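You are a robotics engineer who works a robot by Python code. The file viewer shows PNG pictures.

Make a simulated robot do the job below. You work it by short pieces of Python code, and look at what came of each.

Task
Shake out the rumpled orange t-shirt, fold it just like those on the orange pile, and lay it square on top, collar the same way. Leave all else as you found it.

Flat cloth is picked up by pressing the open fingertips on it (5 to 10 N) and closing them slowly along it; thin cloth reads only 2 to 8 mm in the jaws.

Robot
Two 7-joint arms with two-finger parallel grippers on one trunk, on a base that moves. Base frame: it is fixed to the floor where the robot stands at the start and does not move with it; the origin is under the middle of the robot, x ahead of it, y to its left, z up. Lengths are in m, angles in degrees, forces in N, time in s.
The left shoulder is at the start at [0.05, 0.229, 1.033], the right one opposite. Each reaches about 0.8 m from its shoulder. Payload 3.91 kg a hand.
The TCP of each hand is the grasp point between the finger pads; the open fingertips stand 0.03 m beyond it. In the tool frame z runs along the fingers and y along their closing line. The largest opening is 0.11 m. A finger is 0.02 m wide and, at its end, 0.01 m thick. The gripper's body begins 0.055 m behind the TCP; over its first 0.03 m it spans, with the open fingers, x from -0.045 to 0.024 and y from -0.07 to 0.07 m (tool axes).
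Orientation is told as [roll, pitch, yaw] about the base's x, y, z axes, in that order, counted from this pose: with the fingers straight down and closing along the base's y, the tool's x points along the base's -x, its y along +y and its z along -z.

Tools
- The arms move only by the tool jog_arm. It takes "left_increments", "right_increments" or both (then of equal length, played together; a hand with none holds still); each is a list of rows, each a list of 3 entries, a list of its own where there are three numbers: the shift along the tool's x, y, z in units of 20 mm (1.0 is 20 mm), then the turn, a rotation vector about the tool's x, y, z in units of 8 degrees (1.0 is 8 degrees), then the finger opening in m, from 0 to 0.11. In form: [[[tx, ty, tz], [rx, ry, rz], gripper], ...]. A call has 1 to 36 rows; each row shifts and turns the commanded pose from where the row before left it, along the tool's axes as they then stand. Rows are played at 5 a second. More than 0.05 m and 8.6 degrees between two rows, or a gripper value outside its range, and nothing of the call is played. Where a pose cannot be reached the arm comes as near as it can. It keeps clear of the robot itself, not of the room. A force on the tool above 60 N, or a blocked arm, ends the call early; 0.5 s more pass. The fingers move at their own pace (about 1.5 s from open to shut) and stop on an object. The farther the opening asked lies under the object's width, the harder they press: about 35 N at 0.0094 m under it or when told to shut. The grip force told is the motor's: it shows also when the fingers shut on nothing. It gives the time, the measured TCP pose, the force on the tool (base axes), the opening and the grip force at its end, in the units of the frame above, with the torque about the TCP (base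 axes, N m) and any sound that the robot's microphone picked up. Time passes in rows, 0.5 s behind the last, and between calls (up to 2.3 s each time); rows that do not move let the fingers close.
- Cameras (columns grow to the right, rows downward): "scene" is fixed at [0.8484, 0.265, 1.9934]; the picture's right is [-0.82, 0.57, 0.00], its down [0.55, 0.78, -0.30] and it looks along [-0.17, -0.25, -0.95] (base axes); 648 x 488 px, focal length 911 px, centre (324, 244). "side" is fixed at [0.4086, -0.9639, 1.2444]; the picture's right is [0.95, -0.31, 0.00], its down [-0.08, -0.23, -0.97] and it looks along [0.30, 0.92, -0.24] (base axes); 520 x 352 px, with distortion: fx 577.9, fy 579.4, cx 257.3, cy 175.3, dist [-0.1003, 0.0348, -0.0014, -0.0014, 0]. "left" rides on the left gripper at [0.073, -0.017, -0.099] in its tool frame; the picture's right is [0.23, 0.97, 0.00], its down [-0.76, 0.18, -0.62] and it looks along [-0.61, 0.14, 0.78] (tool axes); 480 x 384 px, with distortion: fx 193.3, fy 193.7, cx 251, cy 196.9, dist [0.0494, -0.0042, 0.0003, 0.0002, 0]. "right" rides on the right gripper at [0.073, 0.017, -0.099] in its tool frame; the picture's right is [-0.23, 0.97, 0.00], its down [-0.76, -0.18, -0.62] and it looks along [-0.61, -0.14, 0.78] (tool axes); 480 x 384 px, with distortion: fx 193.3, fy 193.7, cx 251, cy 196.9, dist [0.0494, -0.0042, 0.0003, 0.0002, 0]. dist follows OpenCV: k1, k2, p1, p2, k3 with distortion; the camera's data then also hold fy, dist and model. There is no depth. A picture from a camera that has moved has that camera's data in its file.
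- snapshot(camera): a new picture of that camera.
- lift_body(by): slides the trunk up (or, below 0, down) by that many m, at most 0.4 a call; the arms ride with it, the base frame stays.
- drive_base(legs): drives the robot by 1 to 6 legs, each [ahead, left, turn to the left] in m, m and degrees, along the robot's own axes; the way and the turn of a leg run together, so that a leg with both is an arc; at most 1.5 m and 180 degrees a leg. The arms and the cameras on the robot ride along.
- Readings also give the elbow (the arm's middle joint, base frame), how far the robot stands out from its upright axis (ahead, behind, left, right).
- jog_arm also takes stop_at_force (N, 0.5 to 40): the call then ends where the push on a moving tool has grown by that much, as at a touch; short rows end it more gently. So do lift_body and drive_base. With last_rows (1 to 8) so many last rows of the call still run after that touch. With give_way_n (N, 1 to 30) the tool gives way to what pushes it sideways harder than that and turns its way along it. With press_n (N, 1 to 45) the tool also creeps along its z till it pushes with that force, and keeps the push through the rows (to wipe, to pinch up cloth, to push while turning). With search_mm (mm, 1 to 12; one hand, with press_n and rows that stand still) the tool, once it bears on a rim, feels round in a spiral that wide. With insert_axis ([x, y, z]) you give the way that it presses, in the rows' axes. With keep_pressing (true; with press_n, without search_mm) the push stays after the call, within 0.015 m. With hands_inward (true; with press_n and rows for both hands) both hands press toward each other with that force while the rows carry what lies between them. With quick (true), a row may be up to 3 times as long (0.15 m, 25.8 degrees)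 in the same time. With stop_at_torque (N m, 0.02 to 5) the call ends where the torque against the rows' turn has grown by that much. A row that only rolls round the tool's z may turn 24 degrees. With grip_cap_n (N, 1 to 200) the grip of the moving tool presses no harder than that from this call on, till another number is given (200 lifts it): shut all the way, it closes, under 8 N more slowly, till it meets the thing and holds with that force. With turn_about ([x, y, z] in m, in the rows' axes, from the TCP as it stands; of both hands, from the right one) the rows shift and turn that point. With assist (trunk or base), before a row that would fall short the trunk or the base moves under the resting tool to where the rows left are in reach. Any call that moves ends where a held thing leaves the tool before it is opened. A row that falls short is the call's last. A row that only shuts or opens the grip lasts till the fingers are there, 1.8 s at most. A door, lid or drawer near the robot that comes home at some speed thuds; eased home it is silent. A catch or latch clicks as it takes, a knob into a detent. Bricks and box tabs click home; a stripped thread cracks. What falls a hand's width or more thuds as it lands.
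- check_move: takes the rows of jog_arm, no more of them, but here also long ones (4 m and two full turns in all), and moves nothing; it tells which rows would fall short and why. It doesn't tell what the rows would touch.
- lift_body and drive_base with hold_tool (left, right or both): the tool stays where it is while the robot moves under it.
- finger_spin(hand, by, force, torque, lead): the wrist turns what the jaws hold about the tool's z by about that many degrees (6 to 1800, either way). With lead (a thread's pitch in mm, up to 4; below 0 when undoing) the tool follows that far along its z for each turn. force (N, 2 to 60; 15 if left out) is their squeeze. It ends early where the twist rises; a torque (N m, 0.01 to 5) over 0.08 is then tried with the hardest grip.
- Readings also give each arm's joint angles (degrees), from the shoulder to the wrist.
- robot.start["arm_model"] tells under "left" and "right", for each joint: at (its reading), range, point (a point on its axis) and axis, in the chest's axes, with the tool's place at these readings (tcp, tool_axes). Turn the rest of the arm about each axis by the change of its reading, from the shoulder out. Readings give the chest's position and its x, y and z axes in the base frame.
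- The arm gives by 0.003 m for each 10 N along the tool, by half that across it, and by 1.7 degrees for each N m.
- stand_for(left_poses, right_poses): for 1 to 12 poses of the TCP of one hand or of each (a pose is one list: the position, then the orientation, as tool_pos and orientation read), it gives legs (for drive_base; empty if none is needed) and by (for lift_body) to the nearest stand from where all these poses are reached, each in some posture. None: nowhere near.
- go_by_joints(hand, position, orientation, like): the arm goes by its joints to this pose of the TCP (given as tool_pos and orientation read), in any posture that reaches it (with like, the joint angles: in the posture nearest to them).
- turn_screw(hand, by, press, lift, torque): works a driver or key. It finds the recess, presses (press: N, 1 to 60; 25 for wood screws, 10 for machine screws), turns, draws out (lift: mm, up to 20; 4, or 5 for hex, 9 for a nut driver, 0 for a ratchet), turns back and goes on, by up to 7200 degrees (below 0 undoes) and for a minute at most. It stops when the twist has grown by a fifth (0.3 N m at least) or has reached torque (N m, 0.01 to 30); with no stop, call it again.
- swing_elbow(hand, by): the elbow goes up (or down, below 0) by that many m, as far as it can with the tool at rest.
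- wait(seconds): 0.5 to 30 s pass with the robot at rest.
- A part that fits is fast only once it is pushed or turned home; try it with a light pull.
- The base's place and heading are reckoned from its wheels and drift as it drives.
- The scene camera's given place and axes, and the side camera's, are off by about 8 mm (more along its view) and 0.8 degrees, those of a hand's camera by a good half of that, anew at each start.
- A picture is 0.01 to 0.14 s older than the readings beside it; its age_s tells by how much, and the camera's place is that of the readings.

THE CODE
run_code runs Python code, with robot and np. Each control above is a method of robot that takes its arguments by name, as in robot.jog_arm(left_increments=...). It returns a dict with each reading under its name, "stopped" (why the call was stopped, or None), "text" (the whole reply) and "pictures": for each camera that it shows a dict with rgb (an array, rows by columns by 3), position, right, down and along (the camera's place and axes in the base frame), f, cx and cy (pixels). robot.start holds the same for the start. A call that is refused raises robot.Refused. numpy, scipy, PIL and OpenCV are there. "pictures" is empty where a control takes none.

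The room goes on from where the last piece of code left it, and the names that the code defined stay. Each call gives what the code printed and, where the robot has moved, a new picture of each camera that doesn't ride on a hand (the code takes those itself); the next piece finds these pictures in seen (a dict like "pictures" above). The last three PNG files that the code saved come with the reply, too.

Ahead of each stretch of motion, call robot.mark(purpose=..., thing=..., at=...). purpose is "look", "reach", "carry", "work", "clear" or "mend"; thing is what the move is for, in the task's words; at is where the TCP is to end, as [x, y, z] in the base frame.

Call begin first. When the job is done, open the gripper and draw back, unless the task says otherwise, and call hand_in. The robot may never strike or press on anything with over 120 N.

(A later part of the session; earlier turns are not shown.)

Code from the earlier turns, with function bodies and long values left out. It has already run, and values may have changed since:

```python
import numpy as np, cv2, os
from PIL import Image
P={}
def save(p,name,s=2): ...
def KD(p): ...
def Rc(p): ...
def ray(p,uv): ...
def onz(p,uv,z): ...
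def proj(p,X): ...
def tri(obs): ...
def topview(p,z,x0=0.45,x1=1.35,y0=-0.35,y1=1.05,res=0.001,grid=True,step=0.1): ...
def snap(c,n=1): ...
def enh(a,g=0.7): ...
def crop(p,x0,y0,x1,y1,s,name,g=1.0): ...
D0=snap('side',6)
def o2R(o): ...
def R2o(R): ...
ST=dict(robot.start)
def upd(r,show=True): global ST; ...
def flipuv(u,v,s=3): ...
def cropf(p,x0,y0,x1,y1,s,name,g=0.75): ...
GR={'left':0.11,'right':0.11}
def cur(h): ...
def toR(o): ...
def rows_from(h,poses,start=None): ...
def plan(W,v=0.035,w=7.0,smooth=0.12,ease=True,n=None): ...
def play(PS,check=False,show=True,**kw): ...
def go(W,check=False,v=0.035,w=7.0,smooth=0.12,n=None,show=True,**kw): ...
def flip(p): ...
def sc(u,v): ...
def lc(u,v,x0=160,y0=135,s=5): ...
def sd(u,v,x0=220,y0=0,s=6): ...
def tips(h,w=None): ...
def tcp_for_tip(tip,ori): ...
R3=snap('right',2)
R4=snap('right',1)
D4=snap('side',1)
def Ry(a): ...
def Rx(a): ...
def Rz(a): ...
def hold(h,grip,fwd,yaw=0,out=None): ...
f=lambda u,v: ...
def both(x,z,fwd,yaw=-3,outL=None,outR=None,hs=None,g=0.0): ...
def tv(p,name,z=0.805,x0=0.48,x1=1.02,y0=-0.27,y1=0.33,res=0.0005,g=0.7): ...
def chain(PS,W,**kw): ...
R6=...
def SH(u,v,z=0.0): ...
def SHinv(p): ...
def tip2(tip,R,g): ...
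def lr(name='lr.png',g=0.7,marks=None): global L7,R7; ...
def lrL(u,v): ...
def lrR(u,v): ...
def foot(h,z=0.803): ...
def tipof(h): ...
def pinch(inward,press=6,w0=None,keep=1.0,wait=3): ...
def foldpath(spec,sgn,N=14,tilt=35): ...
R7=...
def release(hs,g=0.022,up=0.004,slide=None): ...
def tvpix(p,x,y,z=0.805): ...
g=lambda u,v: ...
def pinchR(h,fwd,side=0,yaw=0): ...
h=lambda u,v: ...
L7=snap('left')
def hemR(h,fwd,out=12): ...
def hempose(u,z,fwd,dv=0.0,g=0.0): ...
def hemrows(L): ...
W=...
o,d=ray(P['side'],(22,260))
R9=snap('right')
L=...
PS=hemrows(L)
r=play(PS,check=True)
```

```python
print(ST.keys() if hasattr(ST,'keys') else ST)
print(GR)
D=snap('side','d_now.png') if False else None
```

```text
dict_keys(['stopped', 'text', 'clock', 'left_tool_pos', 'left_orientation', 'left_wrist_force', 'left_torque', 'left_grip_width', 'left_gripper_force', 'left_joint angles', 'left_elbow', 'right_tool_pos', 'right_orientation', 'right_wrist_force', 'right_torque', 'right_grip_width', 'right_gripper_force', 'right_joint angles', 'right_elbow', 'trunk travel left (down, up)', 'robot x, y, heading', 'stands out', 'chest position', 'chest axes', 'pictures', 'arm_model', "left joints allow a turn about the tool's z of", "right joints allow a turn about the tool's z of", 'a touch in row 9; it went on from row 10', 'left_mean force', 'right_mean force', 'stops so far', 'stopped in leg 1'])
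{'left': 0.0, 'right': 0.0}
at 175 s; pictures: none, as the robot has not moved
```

```python
S=snap('scene',3); D=snap('side',3)
tv(S,'tv.png',z=0.82)
save(D['rgb'],'side.png',3)
lr()
for k in ST:
    if k not in('text','arm_model','pictures'): print(k,ST[k])
```

```text
stopped None
clock 174.6
left_tool_pos [0.5329, 0.0765, 0.8638]
left_orientation [36.3, -9.8, -92.6]
left_wrist_force [0.1, -1.4, 0.0]
left_torque [0.1, 0.03, 0.09]
left_grip_width 0.0033
left_gripper_force 34.6
left_joint angles [51.4, 35.5, -86.9, 134.6, 17.0, -90.0, 3.9]
left_elbow [0.4358, 0.4069, 0.9871]
right_tool_pos [0.5427, -0.0472, 0.8642]
right_orientation [-36.5, -9.4, 101.8]
right_wrist_force [0.3, 1.4, 0.1]
right_torque [-0.11, 0.09, -0.06]
right_grip_width 0.003
right_gripper_force 34.3
right_joint angles [47.7, 38.7, -80.9, 133.8, -160.4, 82.3, 170.6]
right_elbow [0.4188, -0.3929, 0.982]
trunk travel left (down, up) [-0.37, 0.133]
robot x, y, heading [0.1734, 0.0168, -0.2]
stands out [0.39, 0.3, 0.45, 0.47]
chest position [0.1791, 0.0143, 1.1512]
chest axes [[1.0, 0.0001, -0.0001], [-0.0001, 1.0, 0.0], [0.0001, 0.0, 1.0]]
left joints allow a turn about the tool's z of [240.0, -180.0]
right joints allow a turn about the tool's z of [10.0, -360.0]
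a touch in row 9; it went on from row 10 
left_mean force [2.15, -0.46, 8.24]
right_mean force [1.1, 0.34, 6.68]
stops so far 1
stopped in leg 1 the robot was blocked (the scanner: something stands in the base's way); the commanded pose is now the measured one
at 175 s; pictures: tv.png, side.png, lr.png
```

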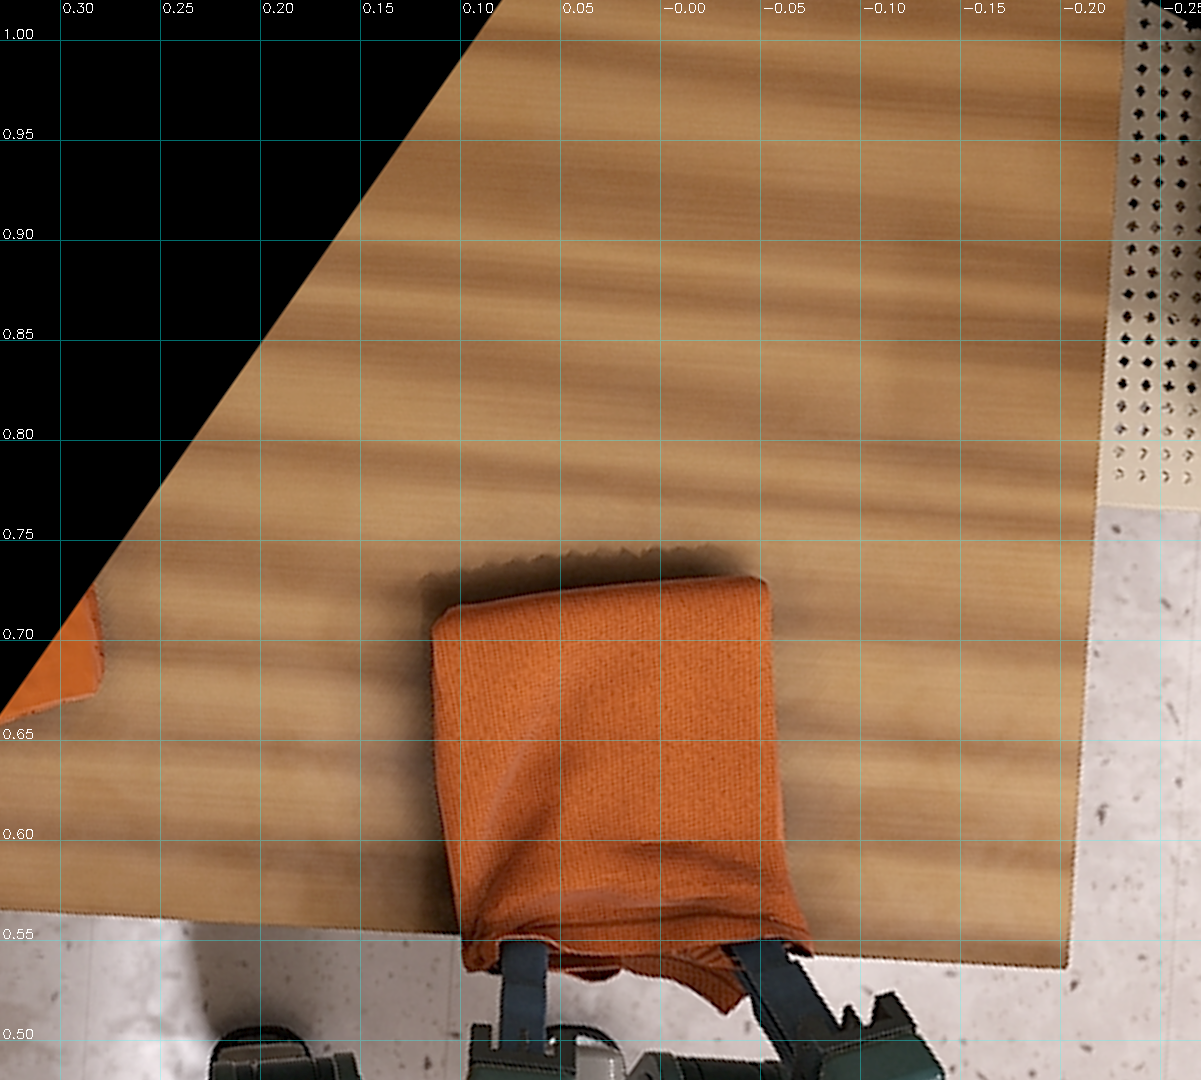

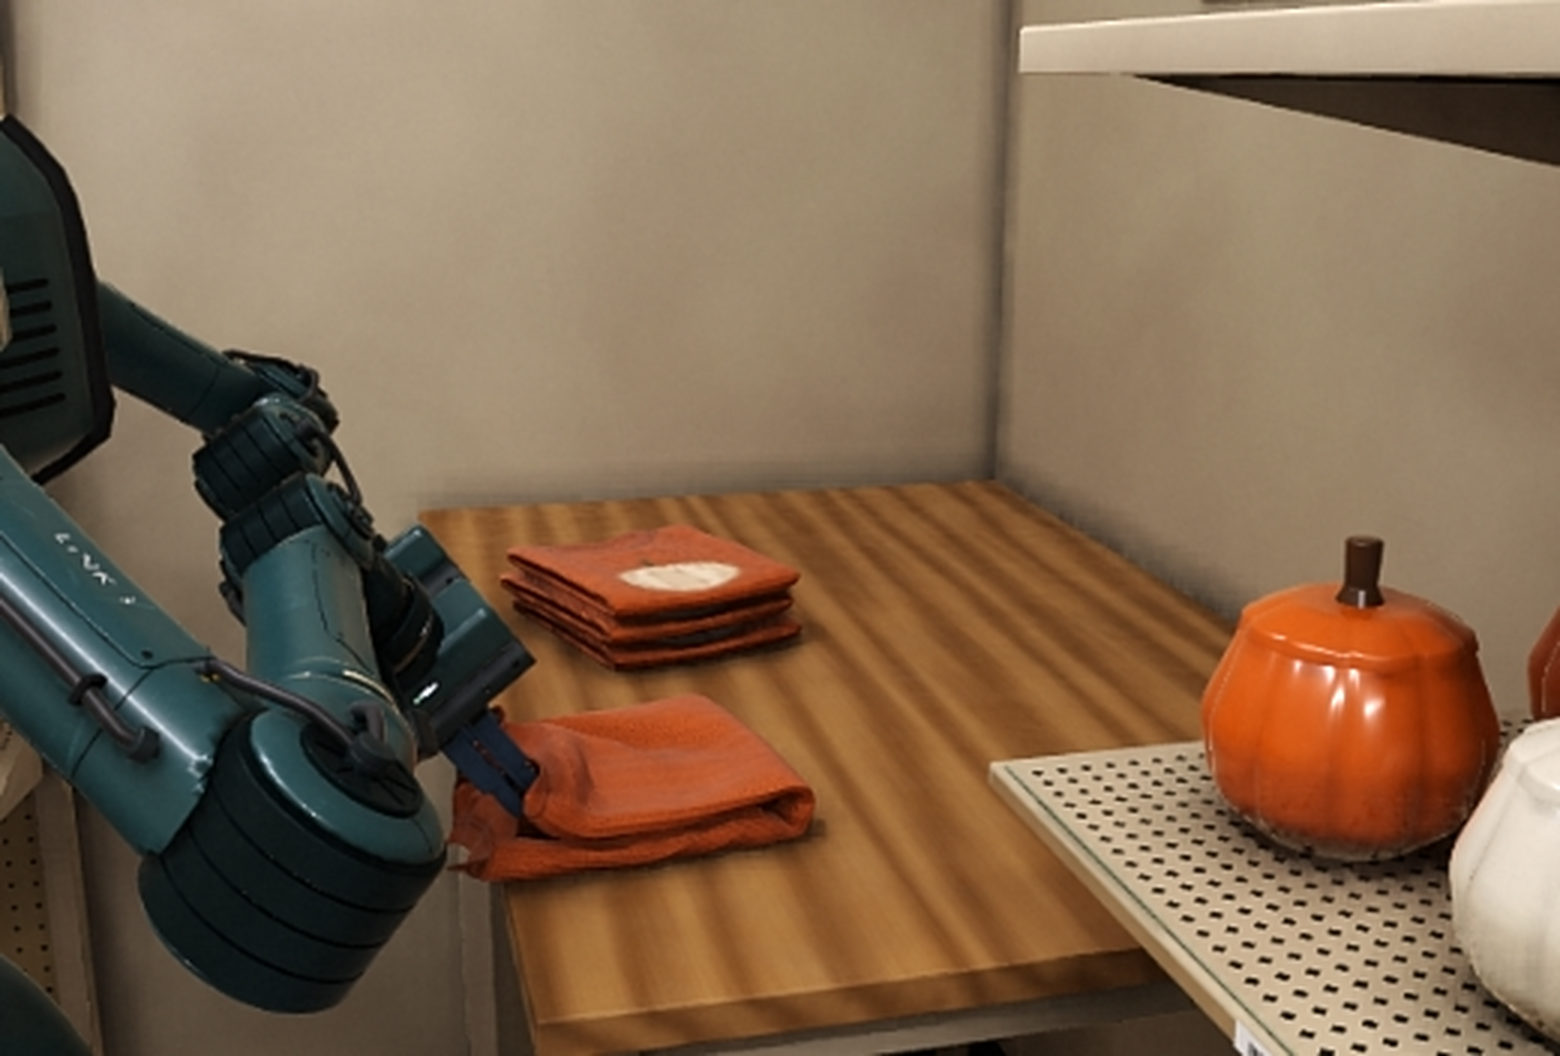

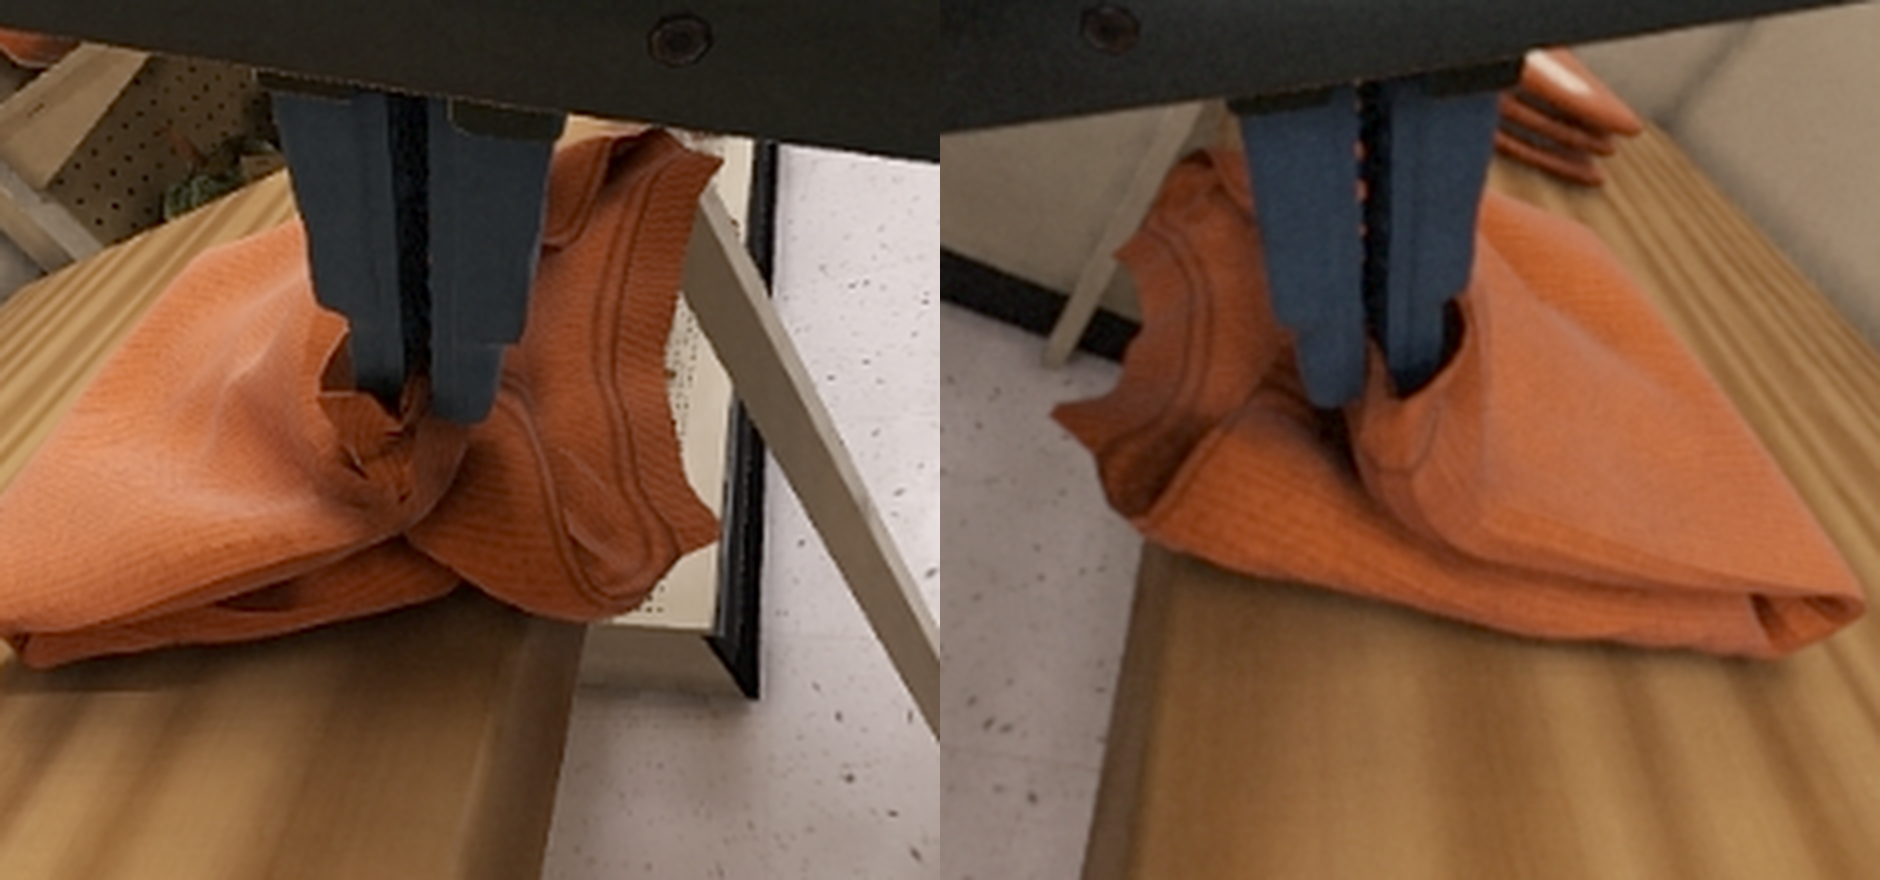

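```python
am=robot.start['arm_model']
import json
print(json.dumps(am)[:3500])
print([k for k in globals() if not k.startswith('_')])
a=np.hstack([cv2.resize(enh(flip(L7),0.7),None,fx=2,fy=2,interpolation=cv2.INTER_LANCZOS4),cv2.resize(enh(flip(R7),0.7),None,fx=2,fy=2,interpolation=cv2.INTER_LANCZOS4)])
Image.fromarray(a).save('full.png')
save(S['rgb'],'scene.png',2)
save(D0['rgb'],'d0.png',3)
```

```text
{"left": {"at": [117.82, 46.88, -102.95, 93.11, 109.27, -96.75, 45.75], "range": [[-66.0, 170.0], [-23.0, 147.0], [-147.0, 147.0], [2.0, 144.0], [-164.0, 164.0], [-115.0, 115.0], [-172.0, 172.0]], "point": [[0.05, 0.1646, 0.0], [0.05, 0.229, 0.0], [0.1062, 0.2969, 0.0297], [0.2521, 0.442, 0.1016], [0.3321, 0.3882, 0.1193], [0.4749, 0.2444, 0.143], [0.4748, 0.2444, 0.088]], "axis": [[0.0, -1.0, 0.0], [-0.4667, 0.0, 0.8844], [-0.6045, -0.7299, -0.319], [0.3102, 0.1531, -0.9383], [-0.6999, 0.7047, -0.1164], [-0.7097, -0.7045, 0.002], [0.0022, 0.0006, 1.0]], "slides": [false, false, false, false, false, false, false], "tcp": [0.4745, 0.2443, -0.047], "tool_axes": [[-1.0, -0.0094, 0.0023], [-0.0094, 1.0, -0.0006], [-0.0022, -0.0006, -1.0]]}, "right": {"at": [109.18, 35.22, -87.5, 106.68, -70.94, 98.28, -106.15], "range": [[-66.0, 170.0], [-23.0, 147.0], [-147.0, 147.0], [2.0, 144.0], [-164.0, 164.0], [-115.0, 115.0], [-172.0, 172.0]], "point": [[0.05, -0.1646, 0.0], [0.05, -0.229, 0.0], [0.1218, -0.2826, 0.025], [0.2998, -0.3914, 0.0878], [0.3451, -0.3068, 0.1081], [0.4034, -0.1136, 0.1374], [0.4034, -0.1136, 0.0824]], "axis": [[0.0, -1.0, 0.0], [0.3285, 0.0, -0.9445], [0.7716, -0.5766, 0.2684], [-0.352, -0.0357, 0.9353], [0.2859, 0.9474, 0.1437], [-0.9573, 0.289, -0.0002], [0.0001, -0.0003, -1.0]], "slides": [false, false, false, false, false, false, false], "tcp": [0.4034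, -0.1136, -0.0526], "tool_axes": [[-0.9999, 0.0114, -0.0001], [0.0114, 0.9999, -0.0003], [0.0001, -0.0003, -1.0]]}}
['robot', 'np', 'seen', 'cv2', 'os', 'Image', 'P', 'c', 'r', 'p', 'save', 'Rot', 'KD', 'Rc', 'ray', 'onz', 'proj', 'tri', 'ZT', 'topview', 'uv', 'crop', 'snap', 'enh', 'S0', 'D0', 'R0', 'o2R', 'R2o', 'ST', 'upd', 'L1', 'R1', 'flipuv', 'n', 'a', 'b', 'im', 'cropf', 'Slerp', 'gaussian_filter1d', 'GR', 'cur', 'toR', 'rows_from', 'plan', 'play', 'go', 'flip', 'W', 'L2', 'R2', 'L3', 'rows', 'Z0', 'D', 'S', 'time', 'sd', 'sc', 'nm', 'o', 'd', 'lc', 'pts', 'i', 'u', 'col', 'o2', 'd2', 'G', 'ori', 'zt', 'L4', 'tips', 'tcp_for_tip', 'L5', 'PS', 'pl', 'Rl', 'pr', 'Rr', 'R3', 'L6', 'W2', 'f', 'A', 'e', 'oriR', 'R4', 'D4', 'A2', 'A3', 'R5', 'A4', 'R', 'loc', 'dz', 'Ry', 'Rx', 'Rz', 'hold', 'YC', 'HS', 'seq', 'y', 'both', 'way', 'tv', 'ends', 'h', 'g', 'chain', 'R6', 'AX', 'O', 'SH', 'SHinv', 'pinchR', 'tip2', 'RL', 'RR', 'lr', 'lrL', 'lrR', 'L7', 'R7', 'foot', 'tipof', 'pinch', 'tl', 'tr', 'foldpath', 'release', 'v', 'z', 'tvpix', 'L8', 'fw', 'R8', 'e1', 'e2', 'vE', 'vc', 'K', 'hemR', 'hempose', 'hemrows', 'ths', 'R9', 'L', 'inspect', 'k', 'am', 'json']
at 175 s; pictures: full.png, scene.png, d0.png
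```

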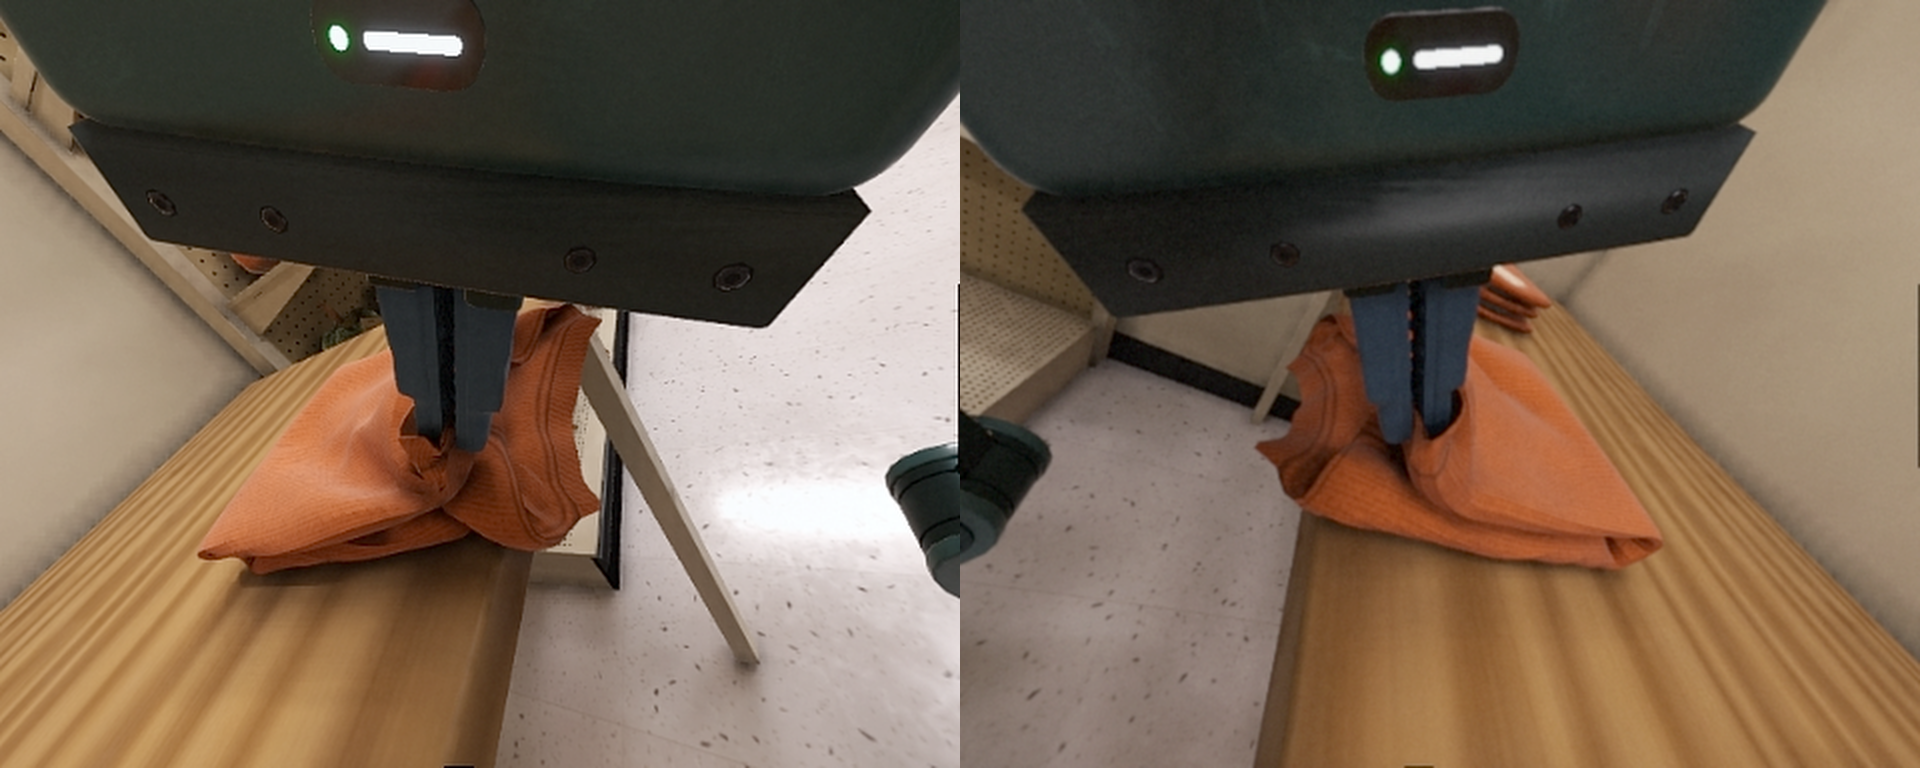

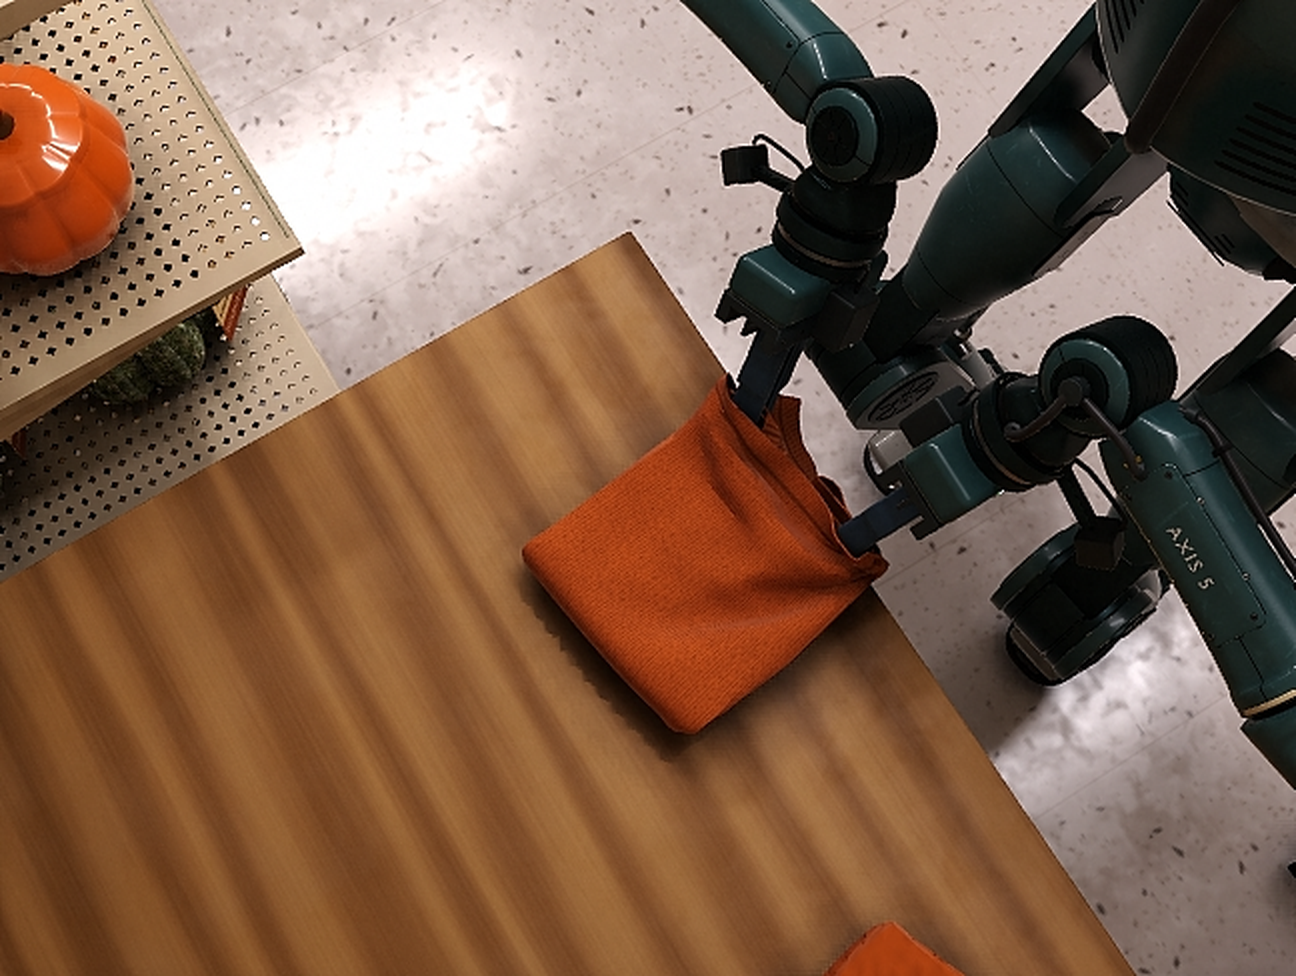

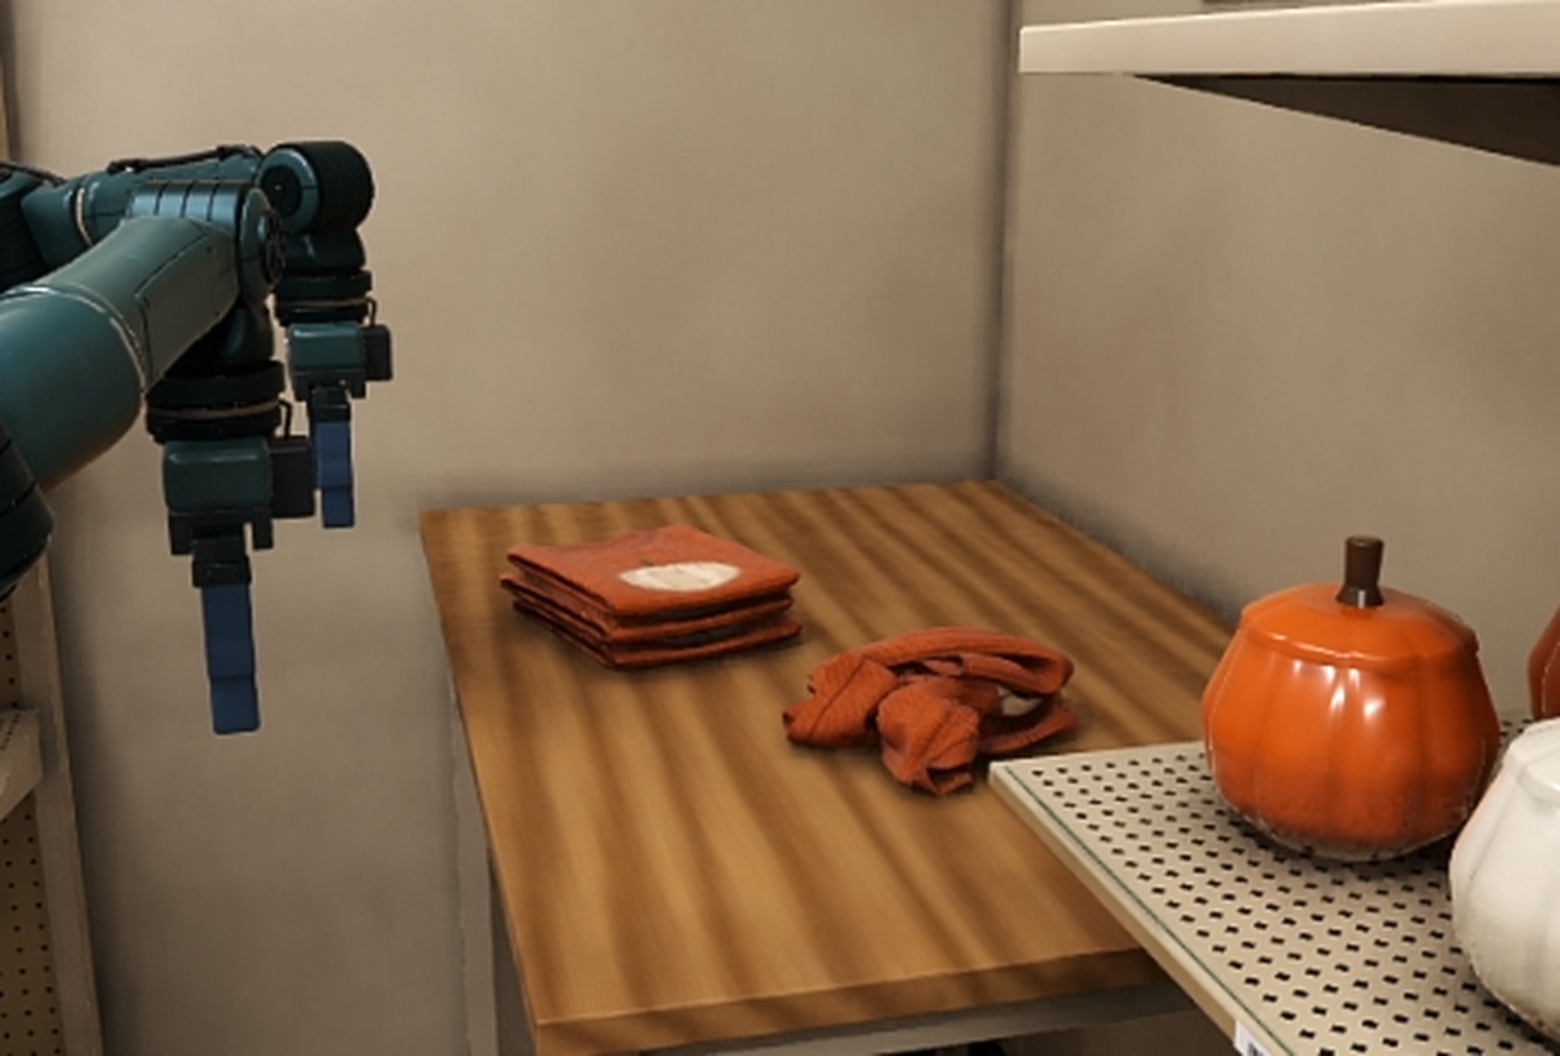

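```python
ims=[]
for nme in ['L1','R1','L2','R2','L3','R3','L4','R4','L5','R5','L6','R6','L8','R8','R9']:
    p=globals()[nme]
    if isinstance(p,dict) and 'rgb' in p:
        a=enh(flip(p),0.7).copy(); cv2.putText(a,nme,(5,25),0,0.9,(0,255,0),2); ims.append(a)
        print(nme,np.round(p['position'],3),np.round(p['along'],2))
while len(ims)%4: ims.append(np.zeros_like(ims[0]))
Image.fromarray(np.vstack([np.hstack(ims[i:i+4]) for i in range(0,len(ims),4)])).save('old.png')
```

```text
L1 [0.657 0.298 1.205] [ 0.6   0.15 -0.78]
R1 [ 0.585 -0.023  1.199] [ 0.6  -0.15 -0.78]
L2 [0.744 0.312 1.079] [ 0.55 -0.28 -0.78]
R2 [0.798 0.008 1.391] [-0.17  0.19 -0.97]
L3 [0.605 0.355 1.176] [ 0.61 -0.77  0.22]
R3 [ 0.652 -0.168  1.25 ] [ 0.21  0.54 -0.82]
L4 [0.716 0.265 1.105] [ 0.38 -0.87  0.31]
R4 [ 0.745 -0.069  1.194] [ 0.06  0.47 -0.88]
L5 [0.77  0.168 1.113] [ 0.21 -0.86  0.46]
R5 [0.632 0.    0.986] [ 0.1  -0.89 -0.44]
L6 [0.522 0.266 1.054] [ 0.65 -0.21 -0.73]
R6 [ 0.65  -0.002  1.066] [-0.5  -0.24 -0.83]
L8 [0.684 0.197 1.029] [-0.28 -0.56 -0.78]
R8 [ 0.947 -0.128  1.005] [-0.39  0.11 -0.91]
R9 [ 0.489 -0.144  0.921] [ 0.43  0.79 -0.44]
at 175 s; pictures: old.png
```

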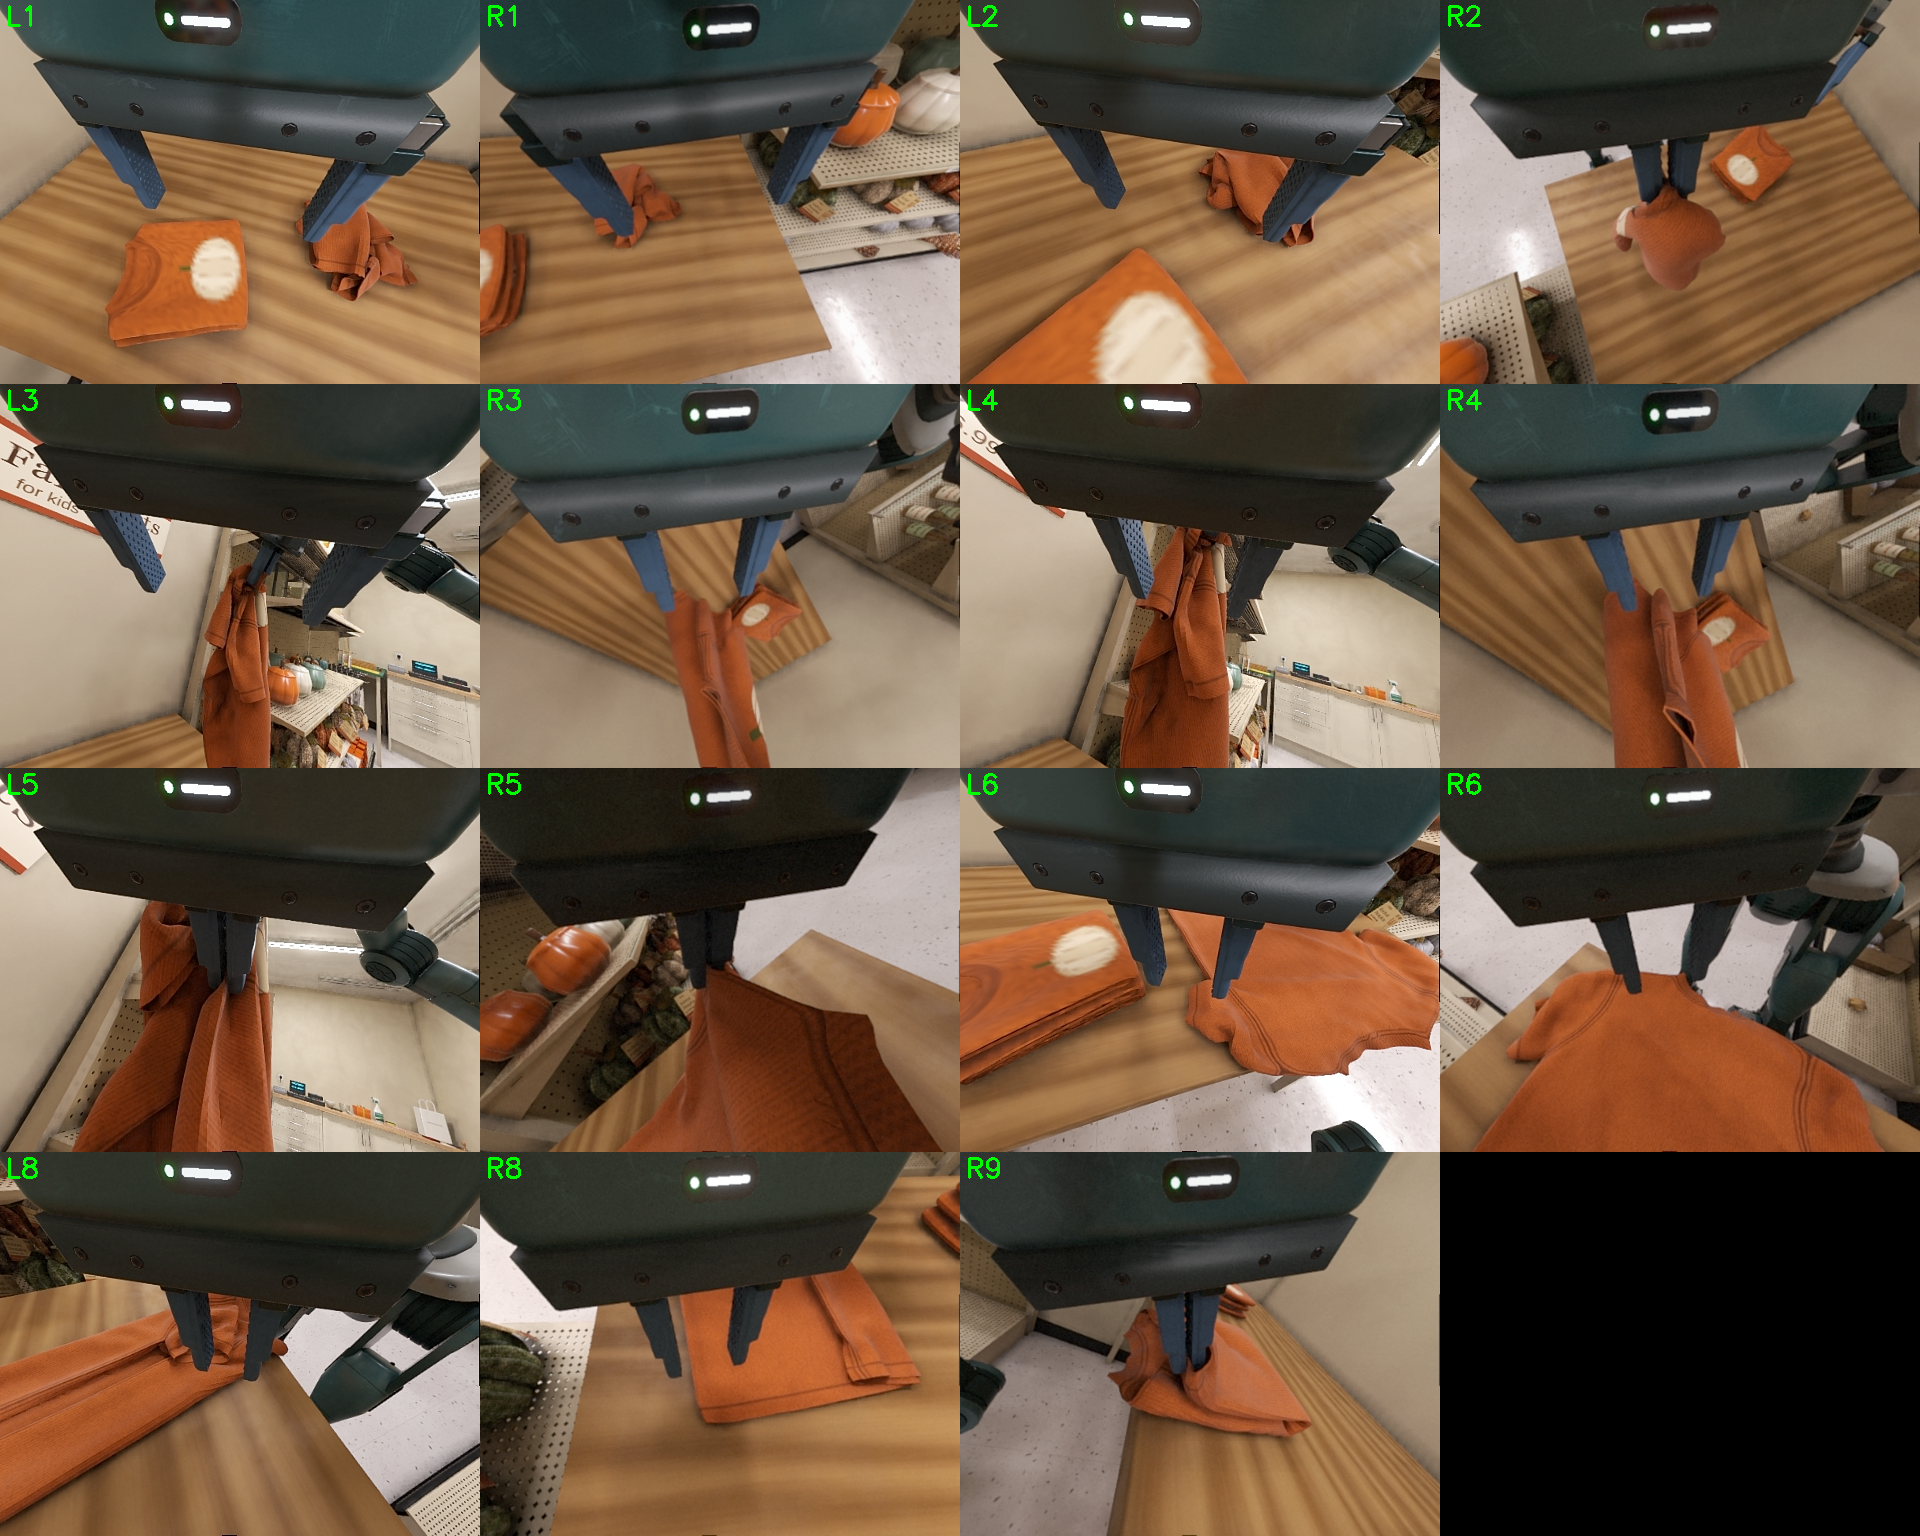

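```python
ims=[]
for p in (D0,D4,D):
    a=cv2.resize(enh(p['rgb'][:, :70],0.6),None,fx=4,fy=4,interpolation=cv2.INTER_LANCZOS4)
    for zz in np.arange(0.4,1.41,0.1):
        u=proj(p,[0.21,0.86,zz])[0]
        if 0<u[1]<352: cv2.putText(a,'-%.1f'%zz,(int(u[0]*4),int(u[1]*4)),0,0.6,(0,255,0),1)
    ims.append(a)
Image.fromarray(np.hstack(ims)).save('edge.png')
ims=[]
for p in (R3,R4,R6):
    a=cv2.resize(enh(flip(p)[40:340,320:480],0.55),None,fx=4,fy=4,interpolation=cv2.INTER_LANCZOS4)
    for yy,col in((0.53,(0,255,0)),(0.88,(0,255,255))):
      for zz in np.arange(0.0,1.41,0.2):
        u=proj(p,[0.2,yy,zz])[0]; q=(int((479-u[0]-320+.5)*4),int((383-u[1]-40+.5)*4))
        if -100<q[0]<1000 and -100<q[1]<1400: cv2.circle(a,q,4,col,-1); cv2.putText(a,'%.1f'%zz,q,0,0.6,col,1)
    ims.append(a)
Image.fromarray(np.hstack(ims)).save('shelf.png')
```

```text
at 175 s; pictures: edge.png, shelf.png
```

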